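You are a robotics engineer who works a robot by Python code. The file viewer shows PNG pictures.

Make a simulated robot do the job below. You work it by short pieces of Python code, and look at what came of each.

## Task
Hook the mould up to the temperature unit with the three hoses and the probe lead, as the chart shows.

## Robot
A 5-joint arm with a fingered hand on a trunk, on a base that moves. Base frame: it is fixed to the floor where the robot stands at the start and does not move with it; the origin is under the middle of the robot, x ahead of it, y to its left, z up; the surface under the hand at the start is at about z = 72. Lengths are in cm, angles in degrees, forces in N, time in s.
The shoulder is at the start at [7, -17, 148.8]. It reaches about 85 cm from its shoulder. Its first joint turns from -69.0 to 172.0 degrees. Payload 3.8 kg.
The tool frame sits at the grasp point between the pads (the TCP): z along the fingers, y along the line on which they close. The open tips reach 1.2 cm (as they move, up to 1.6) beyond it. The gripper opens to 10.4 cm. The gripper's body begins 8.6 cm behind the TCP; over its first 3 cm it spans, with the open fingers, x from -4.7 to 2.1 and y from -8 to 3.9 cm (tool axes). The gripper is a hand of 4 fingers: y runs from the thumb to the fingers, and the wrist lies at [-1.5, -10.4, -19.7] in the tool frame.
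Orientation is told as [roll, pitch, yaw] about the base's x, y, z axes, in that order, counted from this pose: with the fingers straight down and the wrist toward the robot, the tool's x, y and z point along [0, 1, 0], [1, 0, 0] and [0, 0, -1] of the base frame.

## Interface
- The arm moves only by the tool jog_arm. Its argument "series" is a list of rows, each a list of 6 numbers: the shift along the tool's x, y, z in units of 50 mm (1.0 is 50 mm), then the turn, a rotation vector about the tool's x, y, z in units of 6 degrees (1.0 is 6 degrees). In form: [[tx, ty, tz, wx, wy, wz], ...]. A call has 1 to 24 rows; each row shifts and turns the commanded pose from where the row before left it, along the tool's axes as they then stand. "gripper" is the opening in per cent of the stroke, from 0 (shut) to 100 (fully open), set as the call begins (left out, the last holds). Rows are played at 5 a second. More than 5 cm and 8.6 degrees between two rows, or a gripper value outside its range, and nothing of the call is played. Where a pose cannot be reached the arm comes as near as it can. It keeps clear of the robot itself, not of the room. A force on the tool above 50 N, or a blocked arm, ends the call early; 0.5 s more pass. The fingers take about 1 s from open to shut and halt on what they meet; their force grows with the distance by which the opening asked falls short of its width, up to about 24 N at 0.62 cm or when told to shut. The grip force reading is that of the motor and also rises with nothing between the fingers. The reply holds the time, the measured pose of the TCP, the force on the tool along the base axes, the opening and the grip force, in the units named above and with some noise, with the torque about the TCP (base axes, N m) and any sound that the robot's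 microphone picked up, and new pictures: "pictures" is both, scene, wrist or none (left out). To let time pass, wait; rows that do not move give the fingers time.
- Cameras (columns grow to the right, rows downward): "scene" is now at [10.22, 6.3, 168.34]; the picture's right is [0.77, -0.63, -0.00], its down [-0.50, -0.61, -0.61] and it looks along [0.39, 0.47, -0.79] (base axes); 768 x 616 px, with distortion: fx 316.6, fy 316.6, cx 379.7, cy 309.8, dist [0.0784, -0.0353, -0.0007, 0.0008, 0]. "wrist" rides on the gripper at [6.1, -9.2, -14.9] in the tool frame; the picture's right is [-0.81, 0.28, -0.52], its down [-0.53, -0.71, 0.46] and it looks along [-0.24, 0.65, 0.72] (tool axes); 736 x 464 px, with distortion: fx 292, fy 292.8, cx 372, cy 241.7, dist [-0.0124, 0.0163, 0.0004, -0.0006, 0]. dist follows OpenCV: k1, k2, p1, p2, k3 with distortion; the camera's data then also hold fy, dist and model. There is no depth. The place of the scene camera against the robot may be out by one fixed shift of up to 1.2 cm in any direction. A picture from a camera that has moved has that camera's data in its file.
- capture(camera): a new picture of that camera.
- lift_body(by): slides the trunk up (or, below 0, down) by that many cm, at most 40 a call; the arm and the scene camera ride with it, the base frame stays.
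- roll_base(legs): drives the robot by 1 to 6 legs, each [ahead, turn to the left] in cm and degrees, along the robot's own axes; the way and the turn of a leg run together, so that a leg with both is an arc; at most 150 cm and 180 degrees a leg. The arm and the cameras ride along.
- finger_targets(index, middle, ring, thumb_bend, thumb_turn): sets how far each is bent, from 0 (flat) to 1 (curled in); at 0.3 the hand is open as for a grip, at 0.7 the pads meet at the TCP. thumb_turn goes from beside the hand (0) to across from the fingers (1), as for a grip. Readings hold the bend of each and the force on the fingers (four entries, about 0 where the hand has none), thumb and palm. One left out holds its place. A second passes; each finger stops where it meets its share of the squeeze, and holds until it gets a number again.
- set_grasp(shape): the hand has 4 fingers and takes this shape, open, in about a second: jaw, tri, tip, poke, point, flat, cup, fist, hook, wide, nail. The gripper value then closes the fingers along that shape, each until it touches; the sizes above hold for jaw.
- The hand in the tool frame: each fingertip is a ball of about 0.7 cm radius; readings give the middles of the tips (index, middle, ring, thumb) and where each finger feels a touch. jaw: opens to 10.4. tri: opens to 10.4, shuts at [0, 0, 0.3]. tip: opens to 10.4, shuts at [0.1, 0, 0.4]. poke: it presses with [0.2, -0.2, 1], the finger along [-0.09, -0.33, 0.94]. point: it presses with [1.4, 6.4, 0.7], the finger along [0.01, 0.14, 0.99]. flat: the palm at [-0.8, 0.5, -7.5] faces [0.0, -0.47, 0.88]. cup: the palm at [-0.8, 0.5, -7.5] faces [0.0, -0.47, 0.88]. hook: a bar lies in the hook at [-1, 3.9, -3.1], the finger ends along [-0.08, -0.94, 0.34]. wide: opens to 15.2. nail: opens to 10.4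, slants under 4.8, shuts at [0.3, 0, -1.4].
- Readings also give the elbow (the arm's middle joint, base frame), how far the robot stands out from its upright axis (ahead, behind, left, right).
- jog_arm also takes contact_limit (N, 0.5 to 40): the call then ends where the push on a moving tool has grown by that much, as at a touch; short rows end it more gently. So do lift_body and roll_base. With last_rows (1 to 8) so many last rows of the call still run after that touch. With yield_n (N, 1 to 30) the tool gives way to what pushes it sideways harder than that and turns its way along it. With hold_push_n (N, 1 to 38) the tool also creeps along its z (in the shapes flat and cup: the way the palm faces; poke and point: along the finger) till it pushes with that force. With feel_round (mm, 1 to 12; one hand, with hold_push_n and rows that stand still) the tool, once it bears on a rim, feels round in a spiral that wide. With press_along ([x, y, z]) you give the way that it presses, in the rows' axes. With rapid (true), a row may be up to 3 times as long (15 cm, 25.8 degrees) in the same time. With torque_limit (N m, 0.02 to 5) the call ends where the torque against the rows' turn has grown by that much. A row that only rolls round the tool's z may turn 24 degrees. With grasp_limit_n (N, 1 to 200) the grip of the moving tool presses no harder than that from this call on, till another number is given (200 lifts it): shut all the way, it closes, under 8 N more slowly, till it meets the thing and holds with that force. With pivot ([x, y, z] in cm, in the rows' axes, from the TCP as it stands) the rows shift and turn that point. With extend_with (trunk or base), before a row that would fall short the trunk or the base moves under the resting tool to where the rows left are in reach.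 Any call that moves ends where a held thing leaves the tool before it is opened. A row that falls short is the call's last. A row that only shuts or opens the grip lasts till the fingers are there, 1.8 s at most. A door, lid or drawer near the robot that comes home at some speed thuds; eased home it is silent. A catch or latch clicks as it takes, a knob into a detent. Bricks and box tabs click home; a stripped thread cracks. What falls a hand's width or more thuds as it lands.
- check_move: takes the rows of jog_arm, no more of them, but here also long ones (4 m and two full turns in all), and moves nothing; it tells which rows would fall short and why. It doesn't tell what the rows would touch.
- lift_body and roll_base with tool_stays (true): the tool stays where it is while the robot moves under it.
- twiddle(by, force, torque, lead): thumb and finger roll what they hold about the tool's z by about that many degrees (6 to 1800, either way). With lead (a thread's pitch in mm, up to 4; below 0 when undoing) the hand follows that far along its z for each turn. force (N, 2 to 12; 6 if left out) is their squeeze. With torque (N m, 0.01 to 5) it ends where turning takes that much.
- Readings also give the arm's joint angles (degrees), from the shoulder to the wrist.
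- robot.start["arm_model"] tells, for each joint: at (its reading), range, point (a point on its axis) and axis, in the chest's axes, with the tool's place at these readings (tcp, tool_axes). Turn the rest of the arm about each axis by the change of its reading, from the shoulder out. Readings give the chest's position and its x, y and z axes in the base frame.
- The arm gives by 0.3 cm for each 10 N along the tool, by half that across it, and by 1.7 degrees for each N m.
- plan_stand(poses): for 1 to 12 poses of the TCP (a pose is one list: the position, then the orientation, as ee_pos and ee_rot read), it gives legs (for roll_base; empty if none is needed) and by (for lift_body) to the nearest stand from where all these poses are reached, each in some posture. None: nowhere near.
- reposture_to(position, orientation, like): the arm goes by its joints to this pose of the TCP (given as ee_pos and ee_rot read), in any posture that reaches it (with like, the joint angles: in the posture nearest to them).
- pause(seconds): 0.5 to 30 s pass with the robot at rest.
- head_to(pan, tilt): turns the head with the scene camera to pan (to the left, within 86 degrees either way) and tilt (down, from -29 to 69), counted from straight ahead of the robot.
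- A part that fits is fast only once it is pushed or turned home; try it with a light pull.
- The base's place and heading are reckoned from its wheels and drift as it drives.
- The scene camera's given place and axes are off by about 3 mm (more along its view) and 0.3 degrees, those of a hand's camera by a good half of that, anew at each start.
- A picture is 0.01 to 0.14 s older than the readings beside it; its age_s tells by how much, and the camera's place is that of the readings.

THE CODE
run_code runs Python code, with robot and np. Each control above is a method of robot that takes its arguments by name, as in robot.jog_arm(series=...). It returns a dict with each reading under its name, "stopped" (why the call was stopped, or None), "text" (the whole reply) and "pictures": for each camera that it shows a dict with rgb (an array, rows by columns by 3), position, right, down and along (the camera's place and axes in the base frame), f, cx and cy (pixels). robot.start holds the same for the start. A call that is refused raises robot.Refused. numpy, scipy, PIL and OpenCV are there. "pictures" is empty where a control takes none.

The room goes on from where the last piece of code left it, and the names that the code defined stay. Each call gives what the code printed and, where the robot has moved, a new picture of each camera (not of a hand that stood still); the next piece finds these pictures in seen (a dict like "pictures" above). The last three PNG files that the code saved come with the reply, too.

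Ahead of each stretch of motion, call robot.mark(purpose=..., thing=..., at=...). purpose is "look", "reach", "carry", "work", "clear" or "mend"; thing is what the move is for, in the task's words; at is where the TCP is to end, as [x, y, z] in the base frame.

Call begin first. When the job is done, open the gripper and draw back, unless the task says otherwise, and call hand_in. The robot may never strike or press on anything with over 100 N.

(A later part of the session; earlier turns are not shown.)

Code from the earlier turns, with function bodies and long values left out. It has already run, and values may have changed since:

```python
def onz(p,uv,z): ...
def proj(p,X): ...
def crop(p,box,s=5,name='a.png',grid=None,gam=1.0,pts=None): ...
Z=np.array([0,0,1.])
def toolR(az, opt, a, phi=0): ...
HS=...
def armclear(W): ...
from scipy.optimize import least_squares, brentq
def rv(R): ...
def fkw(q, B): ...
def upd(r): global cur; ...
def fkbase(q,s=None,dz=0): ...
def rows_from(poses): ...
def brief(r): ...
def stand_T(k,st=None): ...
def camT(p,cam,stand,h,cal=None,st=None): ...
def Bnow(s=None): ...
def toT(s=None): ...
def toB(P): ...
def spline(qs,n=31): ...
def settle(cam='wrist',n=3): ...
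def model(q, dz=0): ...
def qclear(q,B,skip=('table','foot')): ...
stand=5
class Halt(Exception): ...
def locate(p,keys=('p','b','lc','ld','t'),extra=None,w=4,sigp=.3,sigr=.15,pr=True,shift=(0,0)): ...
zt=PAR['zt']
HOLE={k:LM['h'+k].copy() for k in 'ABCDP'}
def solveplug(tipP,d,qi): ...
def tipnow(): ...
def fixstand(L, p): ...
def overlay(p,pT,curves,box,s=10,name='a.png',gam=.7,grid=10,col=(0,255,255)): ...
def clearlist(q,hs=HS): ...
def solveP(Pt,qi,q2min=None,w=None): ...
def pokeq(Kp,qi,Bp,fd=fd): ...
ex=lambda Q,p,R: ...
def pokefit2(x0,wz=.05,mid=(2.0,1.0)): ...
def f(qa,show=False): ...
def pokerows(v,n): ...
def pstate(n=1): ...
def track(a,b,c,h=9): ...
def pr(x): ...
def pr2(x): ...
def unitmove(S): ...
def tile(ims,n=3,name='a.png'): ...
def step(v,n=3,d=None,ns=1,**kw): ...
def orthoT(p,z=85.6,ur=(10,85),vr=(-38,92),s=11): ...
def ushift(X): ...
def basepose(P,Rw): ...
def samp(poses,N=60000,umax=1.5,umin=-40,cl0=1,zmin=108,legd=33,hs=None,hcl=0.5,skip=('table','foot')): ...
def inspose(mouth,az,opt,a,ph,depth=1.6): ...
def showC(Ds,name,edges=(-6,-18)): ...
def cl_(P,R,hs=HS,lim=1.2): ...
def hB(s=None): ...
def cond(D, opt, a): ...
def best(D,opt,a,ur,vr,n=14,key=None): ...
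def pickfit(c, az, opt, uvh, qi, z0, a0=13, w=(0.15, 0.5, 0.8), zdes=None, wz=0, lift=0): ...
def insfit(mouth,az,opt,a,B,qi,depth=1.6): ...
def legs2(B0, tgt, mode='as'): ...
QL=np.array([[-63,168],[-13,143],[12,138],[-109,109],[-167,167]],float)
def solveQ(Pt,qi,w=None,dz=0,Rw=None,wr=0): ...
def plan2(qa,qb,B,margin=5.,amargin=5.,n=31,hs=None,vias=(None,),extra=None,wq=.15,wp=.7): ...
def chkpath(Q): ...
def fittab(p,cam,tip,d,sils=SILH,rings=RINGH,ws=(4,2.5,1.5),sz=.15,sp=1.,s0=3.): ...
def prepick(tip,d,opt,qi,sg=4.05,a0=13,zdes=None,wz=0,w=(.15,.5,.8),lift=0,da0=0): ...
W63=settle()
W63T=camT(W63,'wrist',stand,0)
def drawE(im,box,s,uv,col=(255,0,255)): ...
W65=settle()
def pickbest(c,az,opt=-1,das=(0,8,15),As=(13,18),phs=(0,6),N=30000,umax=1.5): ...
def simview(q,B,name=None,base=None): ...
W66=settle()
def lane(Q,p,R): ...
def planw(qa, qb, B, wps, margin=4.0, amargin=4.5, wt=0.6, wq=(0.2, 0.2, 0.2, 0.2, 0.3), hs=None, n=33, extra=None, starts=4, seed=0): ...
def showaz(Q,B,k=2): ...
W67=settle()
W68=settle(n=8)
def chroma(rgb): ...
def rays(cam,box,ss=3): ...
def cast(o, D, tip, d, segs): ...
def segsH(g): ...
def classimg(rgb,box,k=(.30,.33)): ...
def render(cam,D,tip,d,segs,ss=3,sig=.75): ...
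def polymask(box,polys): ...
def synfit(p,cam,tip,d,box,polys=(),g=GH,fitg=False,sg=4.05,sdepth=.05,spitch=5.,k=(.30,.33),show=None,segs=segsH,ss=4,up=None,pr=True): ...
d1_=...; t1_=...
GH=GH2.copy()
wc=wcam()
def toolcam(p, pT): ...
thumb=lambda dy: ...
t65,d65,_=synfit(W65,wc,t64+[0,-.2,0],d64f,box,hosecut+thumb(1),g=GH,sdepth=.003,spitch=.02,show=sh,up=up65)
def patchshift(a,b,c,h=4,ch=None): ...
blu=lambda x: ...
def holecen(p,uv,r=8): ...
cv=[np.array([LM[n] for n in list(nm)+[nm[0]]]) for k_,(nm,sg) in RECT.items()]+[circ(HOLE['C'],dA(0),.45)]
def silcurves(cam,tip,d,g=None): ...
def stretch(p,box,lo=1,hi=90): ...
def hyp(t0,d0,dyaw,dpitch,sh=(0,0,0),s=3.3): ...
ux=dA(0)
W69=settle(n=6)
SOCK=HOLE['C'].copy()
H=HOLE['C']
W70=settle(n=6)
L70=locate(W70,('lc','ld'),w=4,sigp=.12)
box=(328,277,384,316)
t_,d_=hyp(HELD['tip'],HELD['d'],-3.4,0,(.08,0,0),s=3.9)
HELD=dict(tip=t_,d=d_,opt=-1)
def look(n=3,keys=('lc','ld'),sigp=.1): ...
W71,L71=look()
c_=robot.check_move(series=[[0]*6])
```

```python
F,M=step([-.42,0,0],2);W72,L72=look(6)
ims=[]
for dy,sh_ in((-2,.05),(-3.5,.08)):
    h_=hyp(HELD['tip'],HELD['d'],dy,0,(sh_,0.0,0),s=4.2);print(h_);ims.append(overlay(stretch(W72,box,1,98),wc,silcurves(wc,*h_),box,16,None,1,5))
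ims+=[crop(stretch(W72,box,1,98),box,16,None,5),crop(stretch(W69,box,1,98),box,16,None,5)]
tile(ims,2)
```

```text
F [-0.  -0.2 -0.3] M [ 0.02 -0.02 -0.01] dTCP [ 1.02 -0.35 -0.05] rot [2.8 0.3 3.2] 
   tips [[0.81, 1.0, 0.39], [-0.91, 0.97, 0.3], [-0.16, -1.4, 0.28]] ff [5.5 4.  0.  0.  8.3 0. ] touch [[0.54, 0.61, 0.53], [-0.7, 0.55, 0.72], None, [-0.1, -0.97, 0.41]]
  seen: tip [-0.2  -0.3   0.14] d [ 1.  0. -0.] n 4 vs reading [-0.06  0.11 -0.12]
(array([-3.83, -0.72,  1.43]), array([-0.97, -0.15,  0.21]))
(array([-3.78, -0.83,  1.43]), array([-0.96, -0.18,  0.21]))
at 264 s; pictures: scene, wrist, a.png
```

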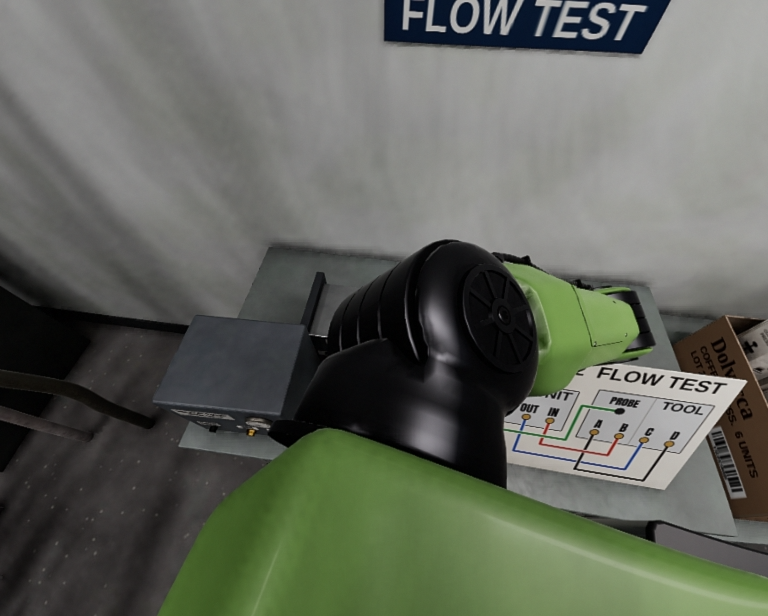

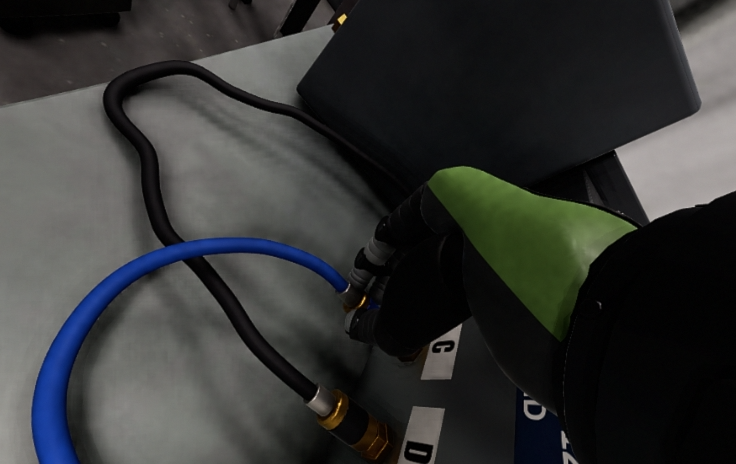

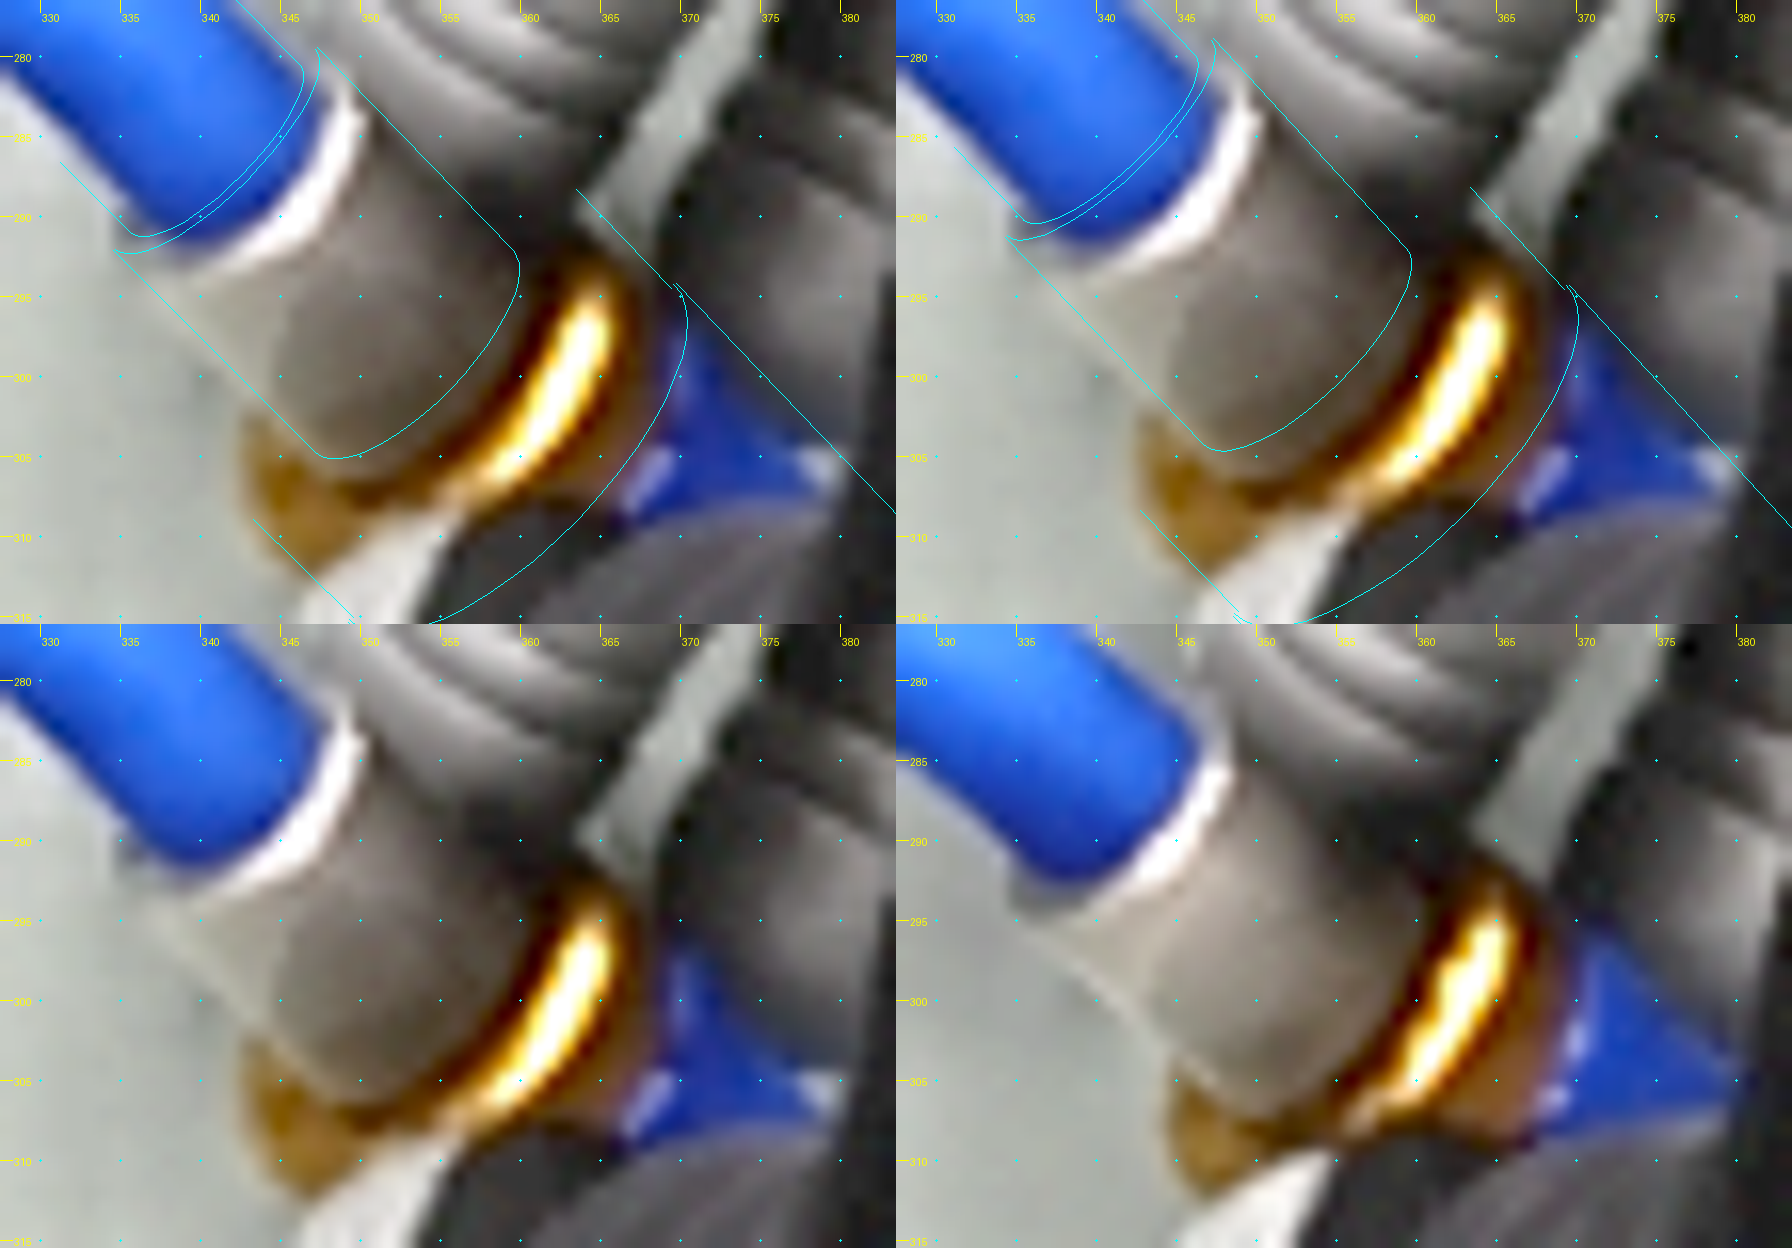

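```python
def classimg(rgb,box,k=(.30,.33)):
    x=rgb[box[1]:box[3],box[0]:box[2]].astype(float);c=(x[...,2]-x[...,0])/(x[...,2]+x[...,0]+5)
    return np.clip((c-.04)/k[0],0,1),np.clip(-(c+.16)/.26,0,1)
sh=[];_,_,GH3=synfit(W63,W63T,t1_,d1_,(262,348,352,428),[[(262,348),(276,348),(262,366)]],g=GH,fitg=True,sdepth=.003,spitch=.02,up=Z)
bx=(330,272,384,316);top=[[(355,284),(368,284),(368,294),(355,294)]];hosecut=[[(330,272),(346,272),(346,278),(330,291)]]
spec=[[(357,307),(358,302),(362,294),(366,294),(366,299),(361,307)]]
res_={}
for nm_,W_,dy in(('65',W65,1),('66',W66,1),('67',W67,0),('68',W68,-1),('69',W69,-1),('70',W70,-1),('71',W71,-2),('72',W72,-1)):
    print(nm_,end=' ');ex_=[[(368,272),(378,272),(378,283),(368,283)]]+(spec if int(nm_)>67 else [[(356,308),(361,300),(365,299),(369,304),(366,310)]])
    res_[nm_]=synfit(W_,wc,t65,d65,bx,hosecut+thumb(dy)+top+ex_,g=GH3,show=sh if nm_ in('66','69','72') else None,spitch=30,sdepth=.1)
    d_=res_[nm_][1];print('      yaw %.1f pitch %.1f'%(np.degrees(np.arcsin(d_[1])),np.degrees(np.arctan2(d_[2],-d_[0]))))
tile(sh,3,'b.png')
```

```text
x [-0.01  0.   -0.   -0.01  0.  ] +- [0.01 0.   0.   0.09 0.01] g [2.3  3.9  4.5  5.68 0.85 0.93 0.56 0.45] cost 1100 tip [54.16 11.25 86.  ] d [-0.35 -0.94  0.  ]
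65 x [ 0.02  0.01 -0.01  1.   -3.18] +- [0.01 0.01 0.03 0.38 1.13] g  cost 147 tip [-4.   -0.52  1.26] d [-0.98 -0.12  0.17]
      yaw -6.8 pitch 9.5
66 x [ 0.03 -0.    0.01  0.78 -4.56] +- [0.01 0.01 0.03 0.38 1.08] g  cost 151 tip [-4.02 -0.59  1.22] d [-0.98 -0.13  0.15]
      yaw -7.7 pitch 8.5
67 x [ 0.03 -0.01  0.01  0.04 -2.41] +- [0.01 0.01 0.03 0.38 1.  ] g  cost 157 tip [-4.   -0.56  1.38] d [-0.97 -0.12  0.18]
      yaw -7.1 pitch 10.7
68 x [-0.06 -0.03  0.04  1.69  3.27] +- [0.01 0.01 0.03 0.35 0.99] g  cost 209 tip [-3.89 -0.23  1.65] d [-0.97 -0.04  0.25]
      yaw -2.5 pitch 14.4
69 x [-0.08 -0.03  0.05  1.2   3.6 ] +- [0.01 0.01 0.03 0.35 0.99] g  cost 207 tip [-3.86 -0.23  1.69] d [-0.96 -0.05  0.26]
      yaw -2.7 pitch 15.0
70 x [-0.22 -0.04  0.07 -1.77  7.42] +- [0.01 0.01 0.03 0.34 0.85] g  cost 217 tip [-3.63 -0.23  2.  ] d [-0.94 -0.05  0.34]
      yaw -2.9 pitch 19.8
71 x [-0.28 -0.02  0.05 -3.25  7.73] +- [0.01 0.01 0.03 0.36 0.92] g  cost 238 tip [-3.54 -0.29  2.04] d [-0.93 -0.07  0.36]
      yaw -3.9 pitch 20.9
72 x [-0.21 -0.06  0.05 -2.86 10.77] +- [0.01 0.01 0.03 0.33 0.8 ] g  cost 234 tip [-3.55 -0.18  2.22] d [-0.92 -0.03  0.39]
      yaw -1.9 pitch 23.1
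at 264 s; pictures: b.png
```

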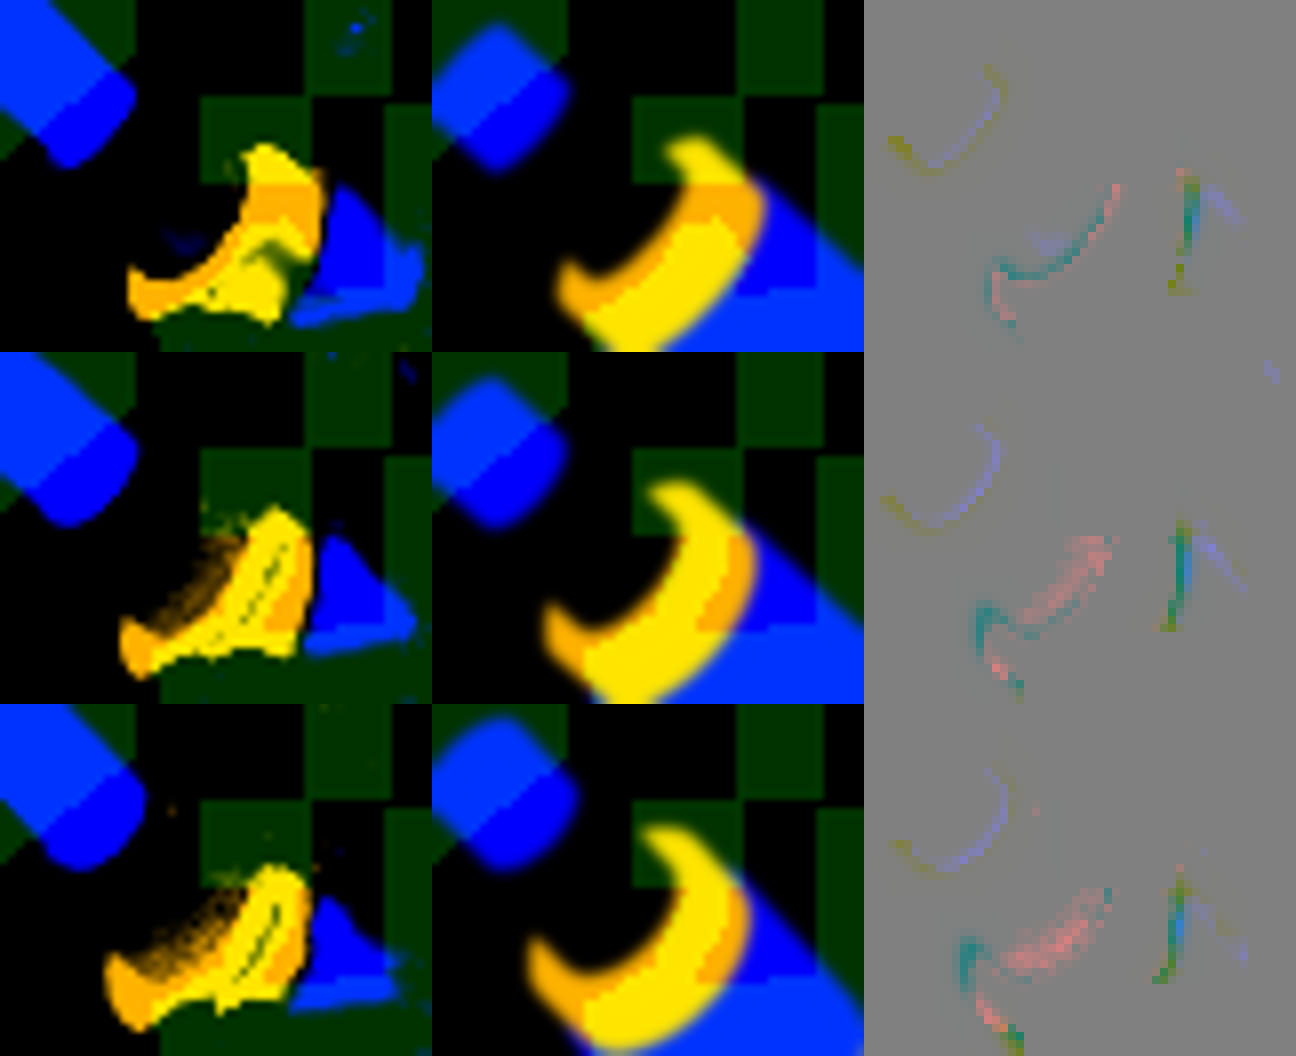

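```python
def mkH(tip,yaw,pitch,opt=-1):
    y,p=np.radians(yaw),np.radians(pitch);return dict(tip=np.array(tip,float),d=np.array([opt*np.cos(p)*np.cos(y),np.sin(y),np.sin(p)*np.cos(y)]),opt=opt)
HELD=mkH((-3.60,-.13,2.35),-1.5,24.6);print(tipnow()[0]-H,tipnow()[1])
overlay(stretch(W72,box,1,98),wc,silcurves(wc,HELD['tip'],HELD['d'],GH3),box,16,'a.png',1,5)
for dep in(-.4,1.6):
    q,e,ph=solveplug(H+[dep,0,0],ux,cur.q);print(q.round(1),e,ph,qclear(q,Bnow()),clearlist(q))
```

```text
[-0.35  0.11 -0.83] [ 0.97  0.09 -0.22]
[-34.8  20.7 114.1 -72.4 -13.2] 1.0781001803108572 -33.09289305814188 (1.1, 5.7) {}
[-33.8  22.3 112.2 -72.4 -12.8] 0.2079169102284635 -34.305397338803154 (-0.5, 5.0) {'mould': (1.87, 23), 'nutB': (1.85, 26), 'probe': (2.25, 44)}
at 264 s; pictures: a.png
```

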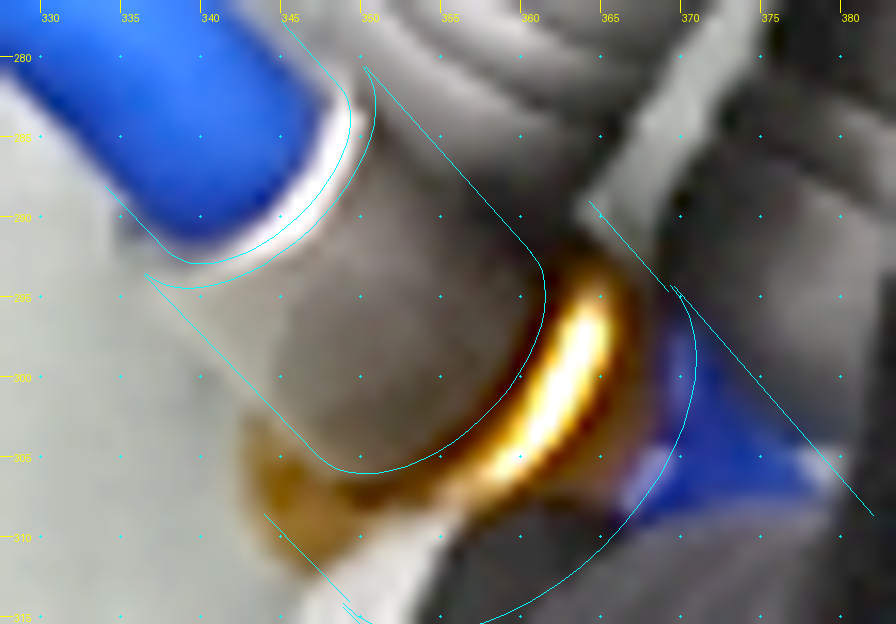

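```python
Hlev=mkH((-4.0,-.25,1.25),-3.5,10.5);B=Bnow()
Hs=HELD;HELD=Hlev
for dep in(-.4,1.6):
    q,e,ph=solveplug(H+[dep,0,0],ux,cur.q);print(q.round(1),round(e,3),round(ph,1),qclear(q,B),clearlist(q))
qs_,e,ph=solveplug(np.array([38.5,47.3,89.5]),ux,cur.q);print(qs_.round(1),e,ph);HELD=Hs
P_,R_=model(qs_);low=max((-R_@t)[2] for t in np.array([[1.2,1.0,1.05],[-.7,1.0,1.1],[.2,-1.5,1.05]]));print(P_,low,cl_(P_-[0,0,P_[2]-86.5],R_,HS,1.5))
print(armclear(fkw(qs_,B-[0,0,3.5,0])[2][None]))
crop(W72,(0,100,500,464),3,'a.png',pts=proj(L72,[[u,v,85.11] for u in(30,32,34,36,38) for v in(45.5,47.3,49)]),gam=.7)
```

```text
[-53.1  33.2 109.2 -19.2  15.6] 0.0 -0.7 (1.6, 3.3) {'plugD': (1.59, 33)}
[-53.   36.8 107.3 -17.3  19.2] 0.0 -0.6 (-0.4, 2.8) {'mould': (0.78, 44), 'plateR': (1.34, 48), 'plugD': (1.59, 33), 'nutB': (2.19, 13)}
[-51.4  30.6 109.1 -18.4  13.3] 8.955117597756033e-12 1.6503757365661238
[34.33 47.29 90.  ] 1.2332055050296409 {'table': (0.2, [0.9, 1.6, 0.4]), 'plugD': (1.3, [0.0, -4.2, -5.0])}
[1.93]
at 264 s; pictures: a.png
```

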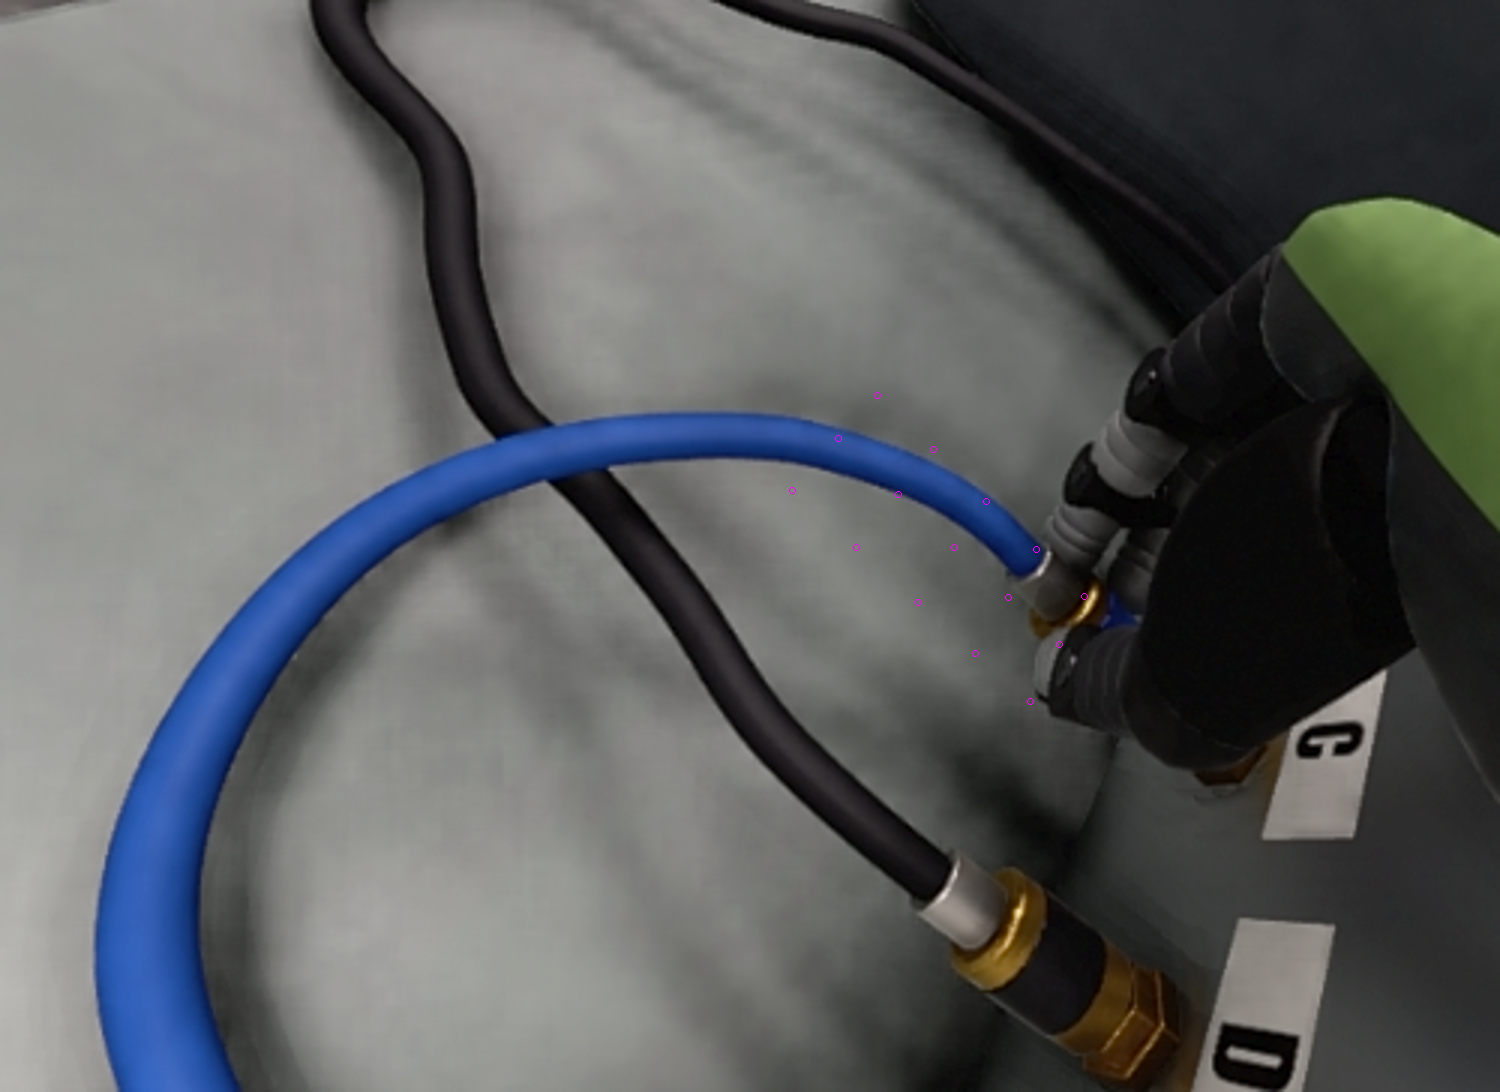

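```python
def go(fn,ok=None,quiet=False,**kw):
    r=upd(getattr(robot,fn)(**kw))
    if not quiet or r['stopped']: print('['+fn+']',end=' ');brief(r)
    elif 'heard' in r: print('heard',r['heard'])
    if r['stopped'] and not(ok is not None and ok in r['stopped']): raise Halt(r['stopped'])
    return r
robot.mark(purpose='mend',thing='blue hose, level the plug in the fingers',at=toB([34.3,47.3,86.5]).round(1).tolist())
qm_=(cur.q+qs_)/2;qm_=solveP(model(qm_)[0]+[-.25,0,0],qm_)
r=go('jog_arm',series=rows_from([fkbase(q) for q in(cur.q,qm_,qs_)]),gripper=0,grasp_limit_n=6,quiet=True)
z_=toT()[0][2];print(toT()[0],r['finger forces'])
r=go('lift_body',by=86.48-z_,contact_limit=6,ok='force')
W73=settle(n=6);W73T=camT(W73,'wrist',stand,0);print(toT()[0])
tile([crop(stretch(W73,box,1,98),box,16,None,5),crop(stretch(W65,box,1,98),box,16,None,5)],2)
```

```text
[34.24 47.44 89.94] [3.0, 1.9, 0.0, 0.1, 3.8, 0.0]
[lift_body] stopped the force on the tool changed by as much as was asked; the commanded pose is now the measured one; time_s 267.5; ee_pos [22.41, 53.52, 87.46]; ee_rot [-10.5, -1.3, 107.2]; force [-0.2, 0.6, 4.5]; torque [0.0, 0.0, 0.03]
finger_gap 0.79; gripper_force 3.3; finger forces [0.3, 2.4, 0.1, 0.0, 2.3, 0.1]
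fingertips [[0.77, 0.52, 0.34], [-0.94, 0.89, 0.22], [-2.53, -0.46, -6.24], [0.07, -0.98, 0.2]]
joint angles [-51.1, 30.5, 0.0, 109.0, 0.0, -18.3, 13.2]; chest position [-6.8, 32.82, 145.61]; 
  >> touch: [-, [-0.71, 0.66, 1.01], -, [0.26, -0.78, 0.76]]
  >> stopped: the force on the tool changed by as much as was asked; the commanded pose is now the measured one
[34.57 47.59 87.42]
at 268 s; pictures: scene, wrist, a.png
```

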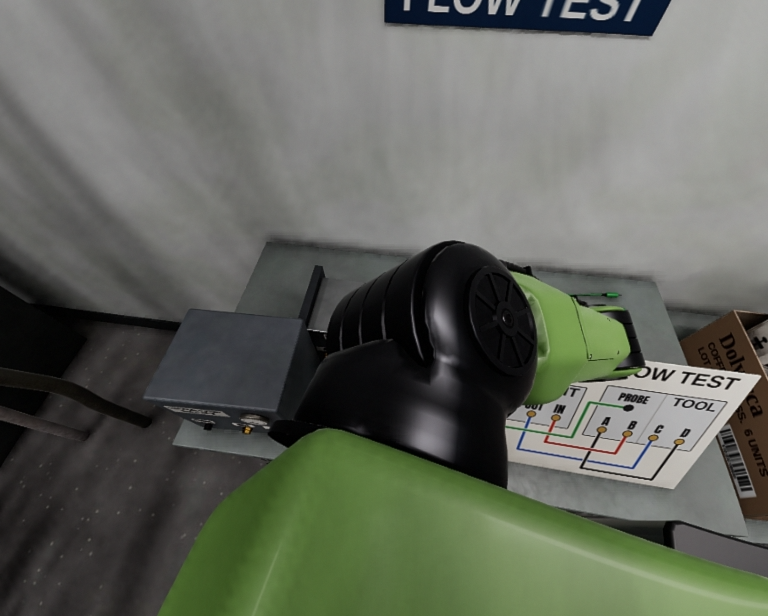

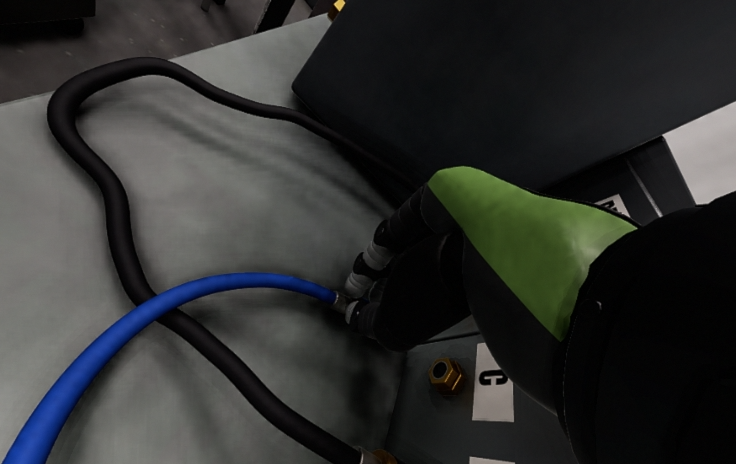

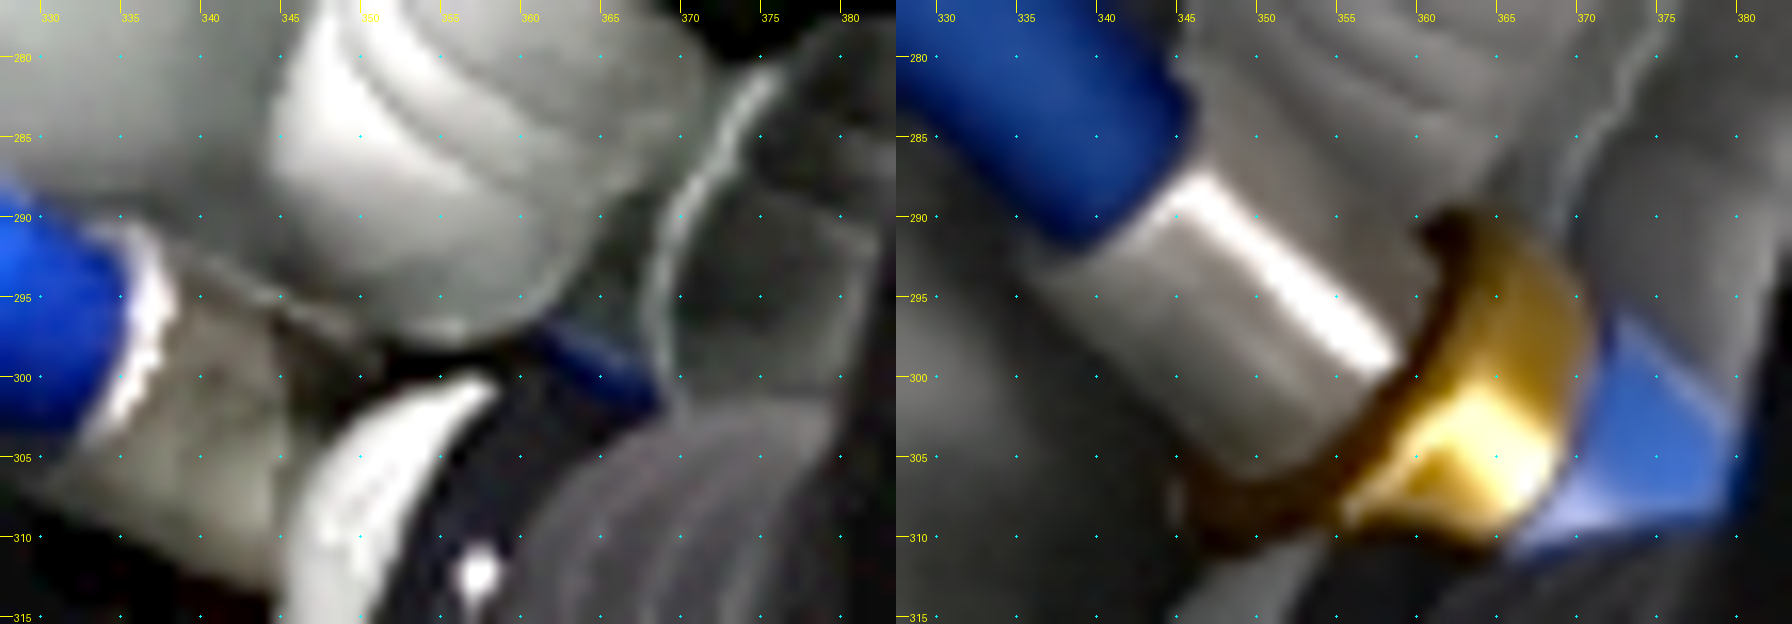

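```python
HELD=None
r=go('jog_arm',series=[[0]*6]*2,gripper=38)
W74=settle(n=6);W74T=camT(W74,'wrist',stand,0);print(toT()[0])
L74=locate(W74,('lc',),extra={'HC':holecen(W74,proj(W74T,HOLE['C']))[0]},w=4,sigp=.15)
crop(W74,(290,250,420,370),8,'a.png',10,.6)
```

```text
[jog_arm] stopped None; time_s 269.8; ee_pos [22.38, 53.64, 87.47]; ee_rot [-10.6, -1.2, 107.3]; force [-0.7, -0.3, -0.1]; torque [-0.01, 0.0, 0.01]
finger_gap 3.74; gripper_force 0.1; finger forces [0.0, 0.0, 0.1, 0.1, 0.0, 0.1]
fingertips [[0.91, 2.69, 0.38], [-0.98, 2.76, 0.34], [-2.57, -0.68, -5.57], [-0.01, -2.82, 0.31]]
joint angles [-51.0, 30.5, 0.0, 109.2, 0.0, -18.7, 13.3]; chest position [-6.77, 32.86, 145.59]; 
  >> mean force: [-0.09, 0.02, 0.29]
  >> joints allow a turn about the tool's z of: [0.0, 0.0]
[34.34 47.6  87.52]
locate 5 shift [-0.04  0.    0.04 -0.15 -0.05  0.04] rms 0.86 TCP [34.31 47.57 87.54]
at 270 s; pictures: scene, wrist, a.png
```

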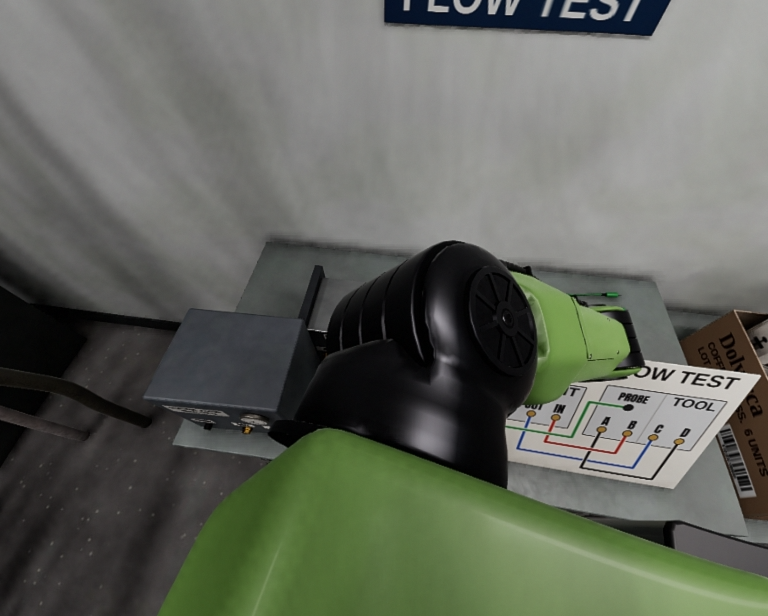

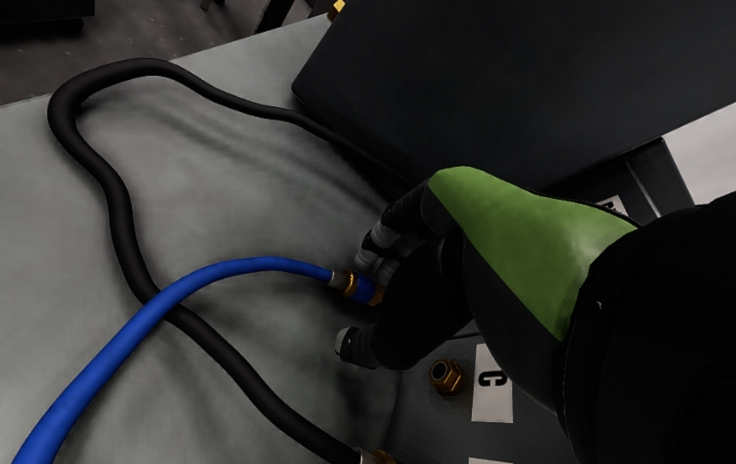

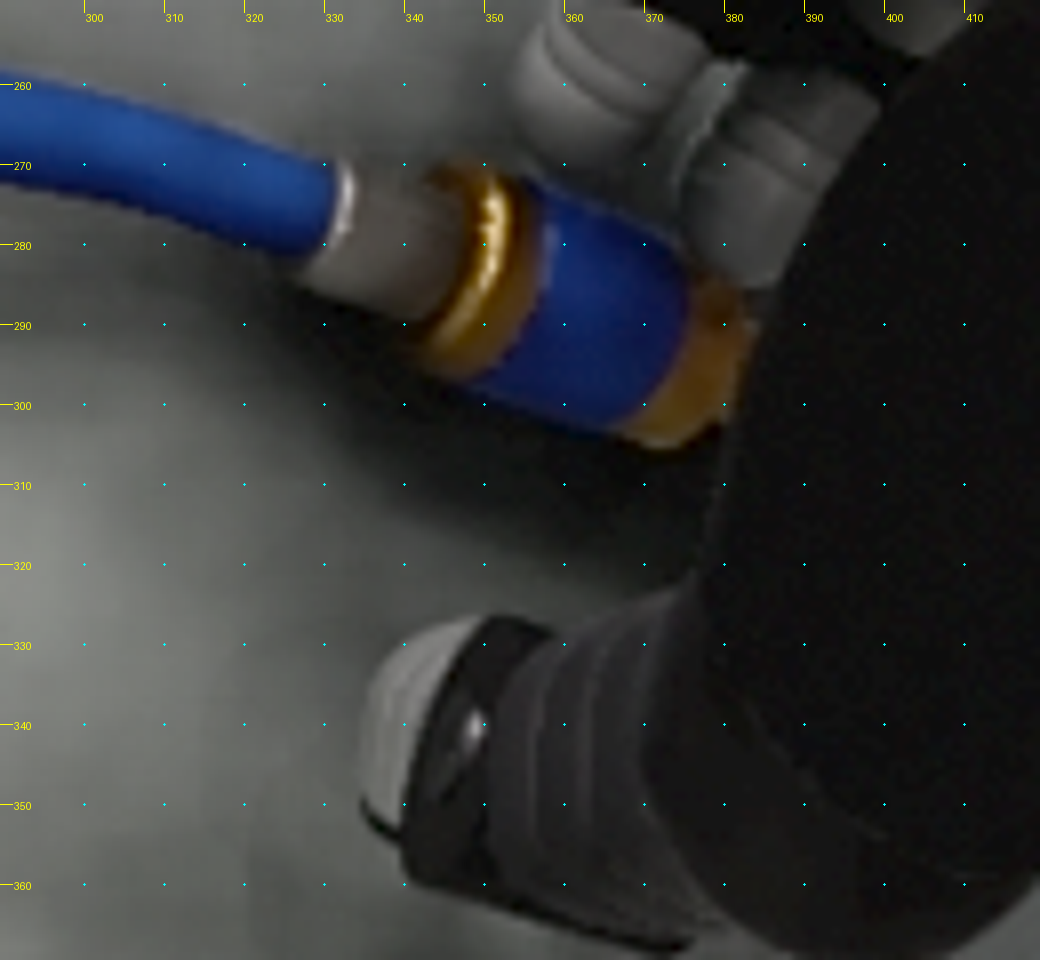

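```python
t_=onz(L74,(379,297),86.0);f_=onz(L74,(329,276),86.0);d_=(t_-f_)/np.linalg.norm(t_-f_);print(t_,f_,np.linalg.norm(t_-f_))
sh=[];tp,dp,_=synfit(W74,L74,f_+d_*5.68,d_,(318,262,384,310),[[(318,262),(324,262),(320,290),(318,290)],[(384,280),(379,300),(378,310),(384,310)]],g=GH3,sdepth=.003,spitch=.02,up=Z,show=sh)
print('az',np.degrees(np.arctan2(dp[1],dp[0])),'grip pt',tp-4.15*dp)
sh.append(overlay(W74,L74,silcurves(L74,tp,dp,GH3),(318,262,384,310),12,None,.6));tile(sh,2)
fixstand(L74,W74)
for a0 in(7,9):
  for da0 in(-20,-12,-5):
    print(a0,da0,end=' ');prepick(tp,dp,-1,cur.q,sg=4.15,a0=a0,zdes=144.5,wz=.02,w=(.3,2,.3),da0=da0)
```

```text
[36.3  49.71 86.  ] [32.1  48.33 86.  ] 4.423388521154761
x [-0.11 -0.    0.   -1.25  0.  ] +- [0.   0.   0.   0.18 0.01] g  cost 830 tip [37.37 50.15 86.  ] d [0.94 0.33 0.  ]
az 19.38685045977771 grip pt [33.45 48.77 86.  ]
stand moved [-0.03 -0.03  0.02]
7 -20 q [-52.9  34.9 118.3 -27.7  23.1] trunk 140.79 (drop 4.80) da -20.0 a 7.0 phi 0.0 arm cl 0.8 err 0.000
7 -12 q [-57.8  45.5 124.  -26.6  27.1] trunk 137.44 (drop 8.15) da -12.0 a 7.0 phi 0.0 arm cl -0.6 err 0.000
7 -5 q [-60.6  52.9 125.4 -23.5  28.4] trunk 136.09 (drop 9.50) da -5.0 a 7.0 phi 0.0 arm cl 0.6 err 0.000
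9 -20 q [-50.   29.5 113.3 -25.7  16.4] trunk 143.31 (drop 2.28) da -20.0 a 9.0 phi 0.0 arm cl 2.4 err 0.000
9 -12 q [-56.4  41.5 122.7 -27.1  22. ] trunk 138.37 (drop 7.22) da -12.0 a 9.0 phi 0.0 arm cl -0.5 err 0.000
9 -5 q [-59.6  49.5 125.1 -24.5  24. ] trunk 136.59 (drop 9.00) da -5.0 a 9.0 phi 0.0 arm cl -0.2 err 0.000
at 270 s; pictures: a.png
```

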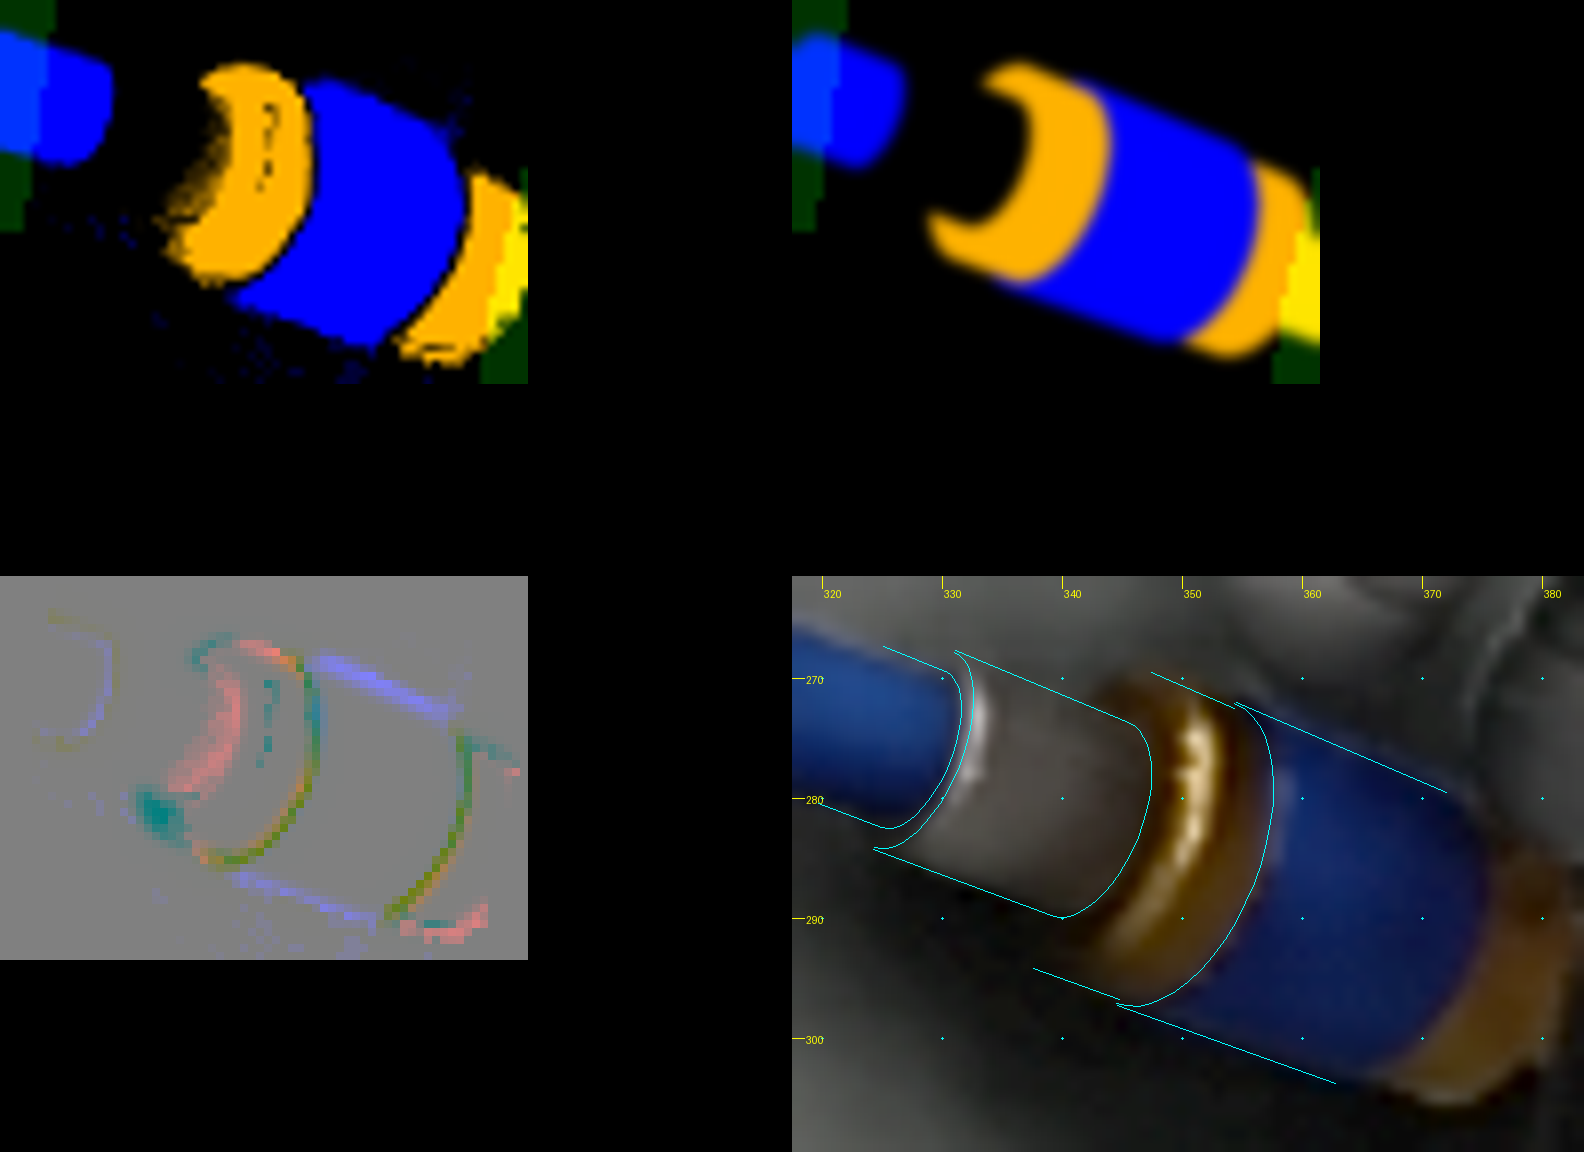

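```python
def prepick(tip,d,opt,qi,sg=4.05,a0=13,zdes=None,wz=0,w=(.15,.5,.8),lift=0,da0=0,ph0=0,gp=(0,0,.33),ht=.9):
    B=Bnow();p0,R0=fkw(cur.q,B)[:2];Pm,Rm=toT();dP=Pm-p0;dR=Rm@R0.T;c=tip-d*sg;az=np.degrees(np.arctan2(d[1],d[0]))
    def f(x):
        Rw=toolR(az+x[6],opt,x[7],x[8]);P=np.array([c[0],c[1],zt+ht+lift])-Rw@np.array(gp);p,R=fkw(x[:5],[B[0],B[1],x[5],B[3]])[:2]
        return np.r_[20*(p+dP-P),400*rv(dR@R@Rw.T),w[0]*(x[6]-da0),w[1]*(x[7]-a0),w[2]*(x[8]-ph0),wz*(x[5]-(zdes or 0)),3*np.clip(QL[:,0]-x[:5],0,None),3*np.clip(x[:5]-QL[:,1],0,None)]
    s=least_squares(f,np.r_[qi,zdes or B[2]-3,da0,a0,ph0]);x=s.x
    print('q',x[:5].round(1),'trunk %.2f (drop %.2f) da %.1f a %.1f phi %.1f'%(x[5],B[2]-x[5],*x[6:]),'arm cl %.1f'%armclear(fkw(x[:5],[B[0],B[1],x[5],B[3]])[2][None])[0],'err %.3f'%(np.linalg.norm(s.fun[:6])/20))
    return x[:5],B[2]-x[5],x
qpk,drop,x=prepick(tp,dp,-1,cur.q,sg=4.08,a0=9,zdes=144.,wz=.1,w=(.3,2,1.5),da0=-18,ph0=1.5,gp=(0,-.1,.33))
print(model(qpk)[0],model(qpk,-drop)[0],cl_(*model(qpk,-drop),HS,1.5))
robot.mark(purpose='mend',thing='blue hose, grip the plug anew',at=toB(model(qpk,-drop)[0]).round(1).tolist())
r=go('jog_arm',series=rows_from([fkbase(q) for q in spline([cur.q,qpk],3)]),gripper=36,quiet=True)
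W75=settle(n=4);L75=locate(W75,('lc',),w=4,sigp=.12);P,R=toT();print(P,model(qpk)[0])
print('rear edge in tool at the end',R.T@(tp-4.5*dp-np.array([P[0],P[1],zt+1.25])),R.T@dp)
overlay(W75,L75,silcurves(L75,tp,dp,GH3),(300,265,400,365),9,'a.png',.6)
```

```text
q [-50.9  30.8 113.4 -23.   16.5] trunk 142.80 (drop 2.79) da -18.1 a 9.0 phi 1.5 arm cl 1.8 err 0.000
[33.47 48.89 89.13] [33.47 48.89 86.34] {'table': (0.0, [0.9, 1.6, 0.4])}
locate 4 shift [ 0.02 -0.04  0.04 -0.06 -0.    0.05] rms 0.15 TCP [33.53 48.79 89.03]
[33.53 48.79 89.03] [33.49 48.88 89.09]
rear edge in tool at the end [ 0.46 -0.14  0.29] [-0.94  0.31  0.16]
at 271 s; pictures: scene, wrist, a.png
```

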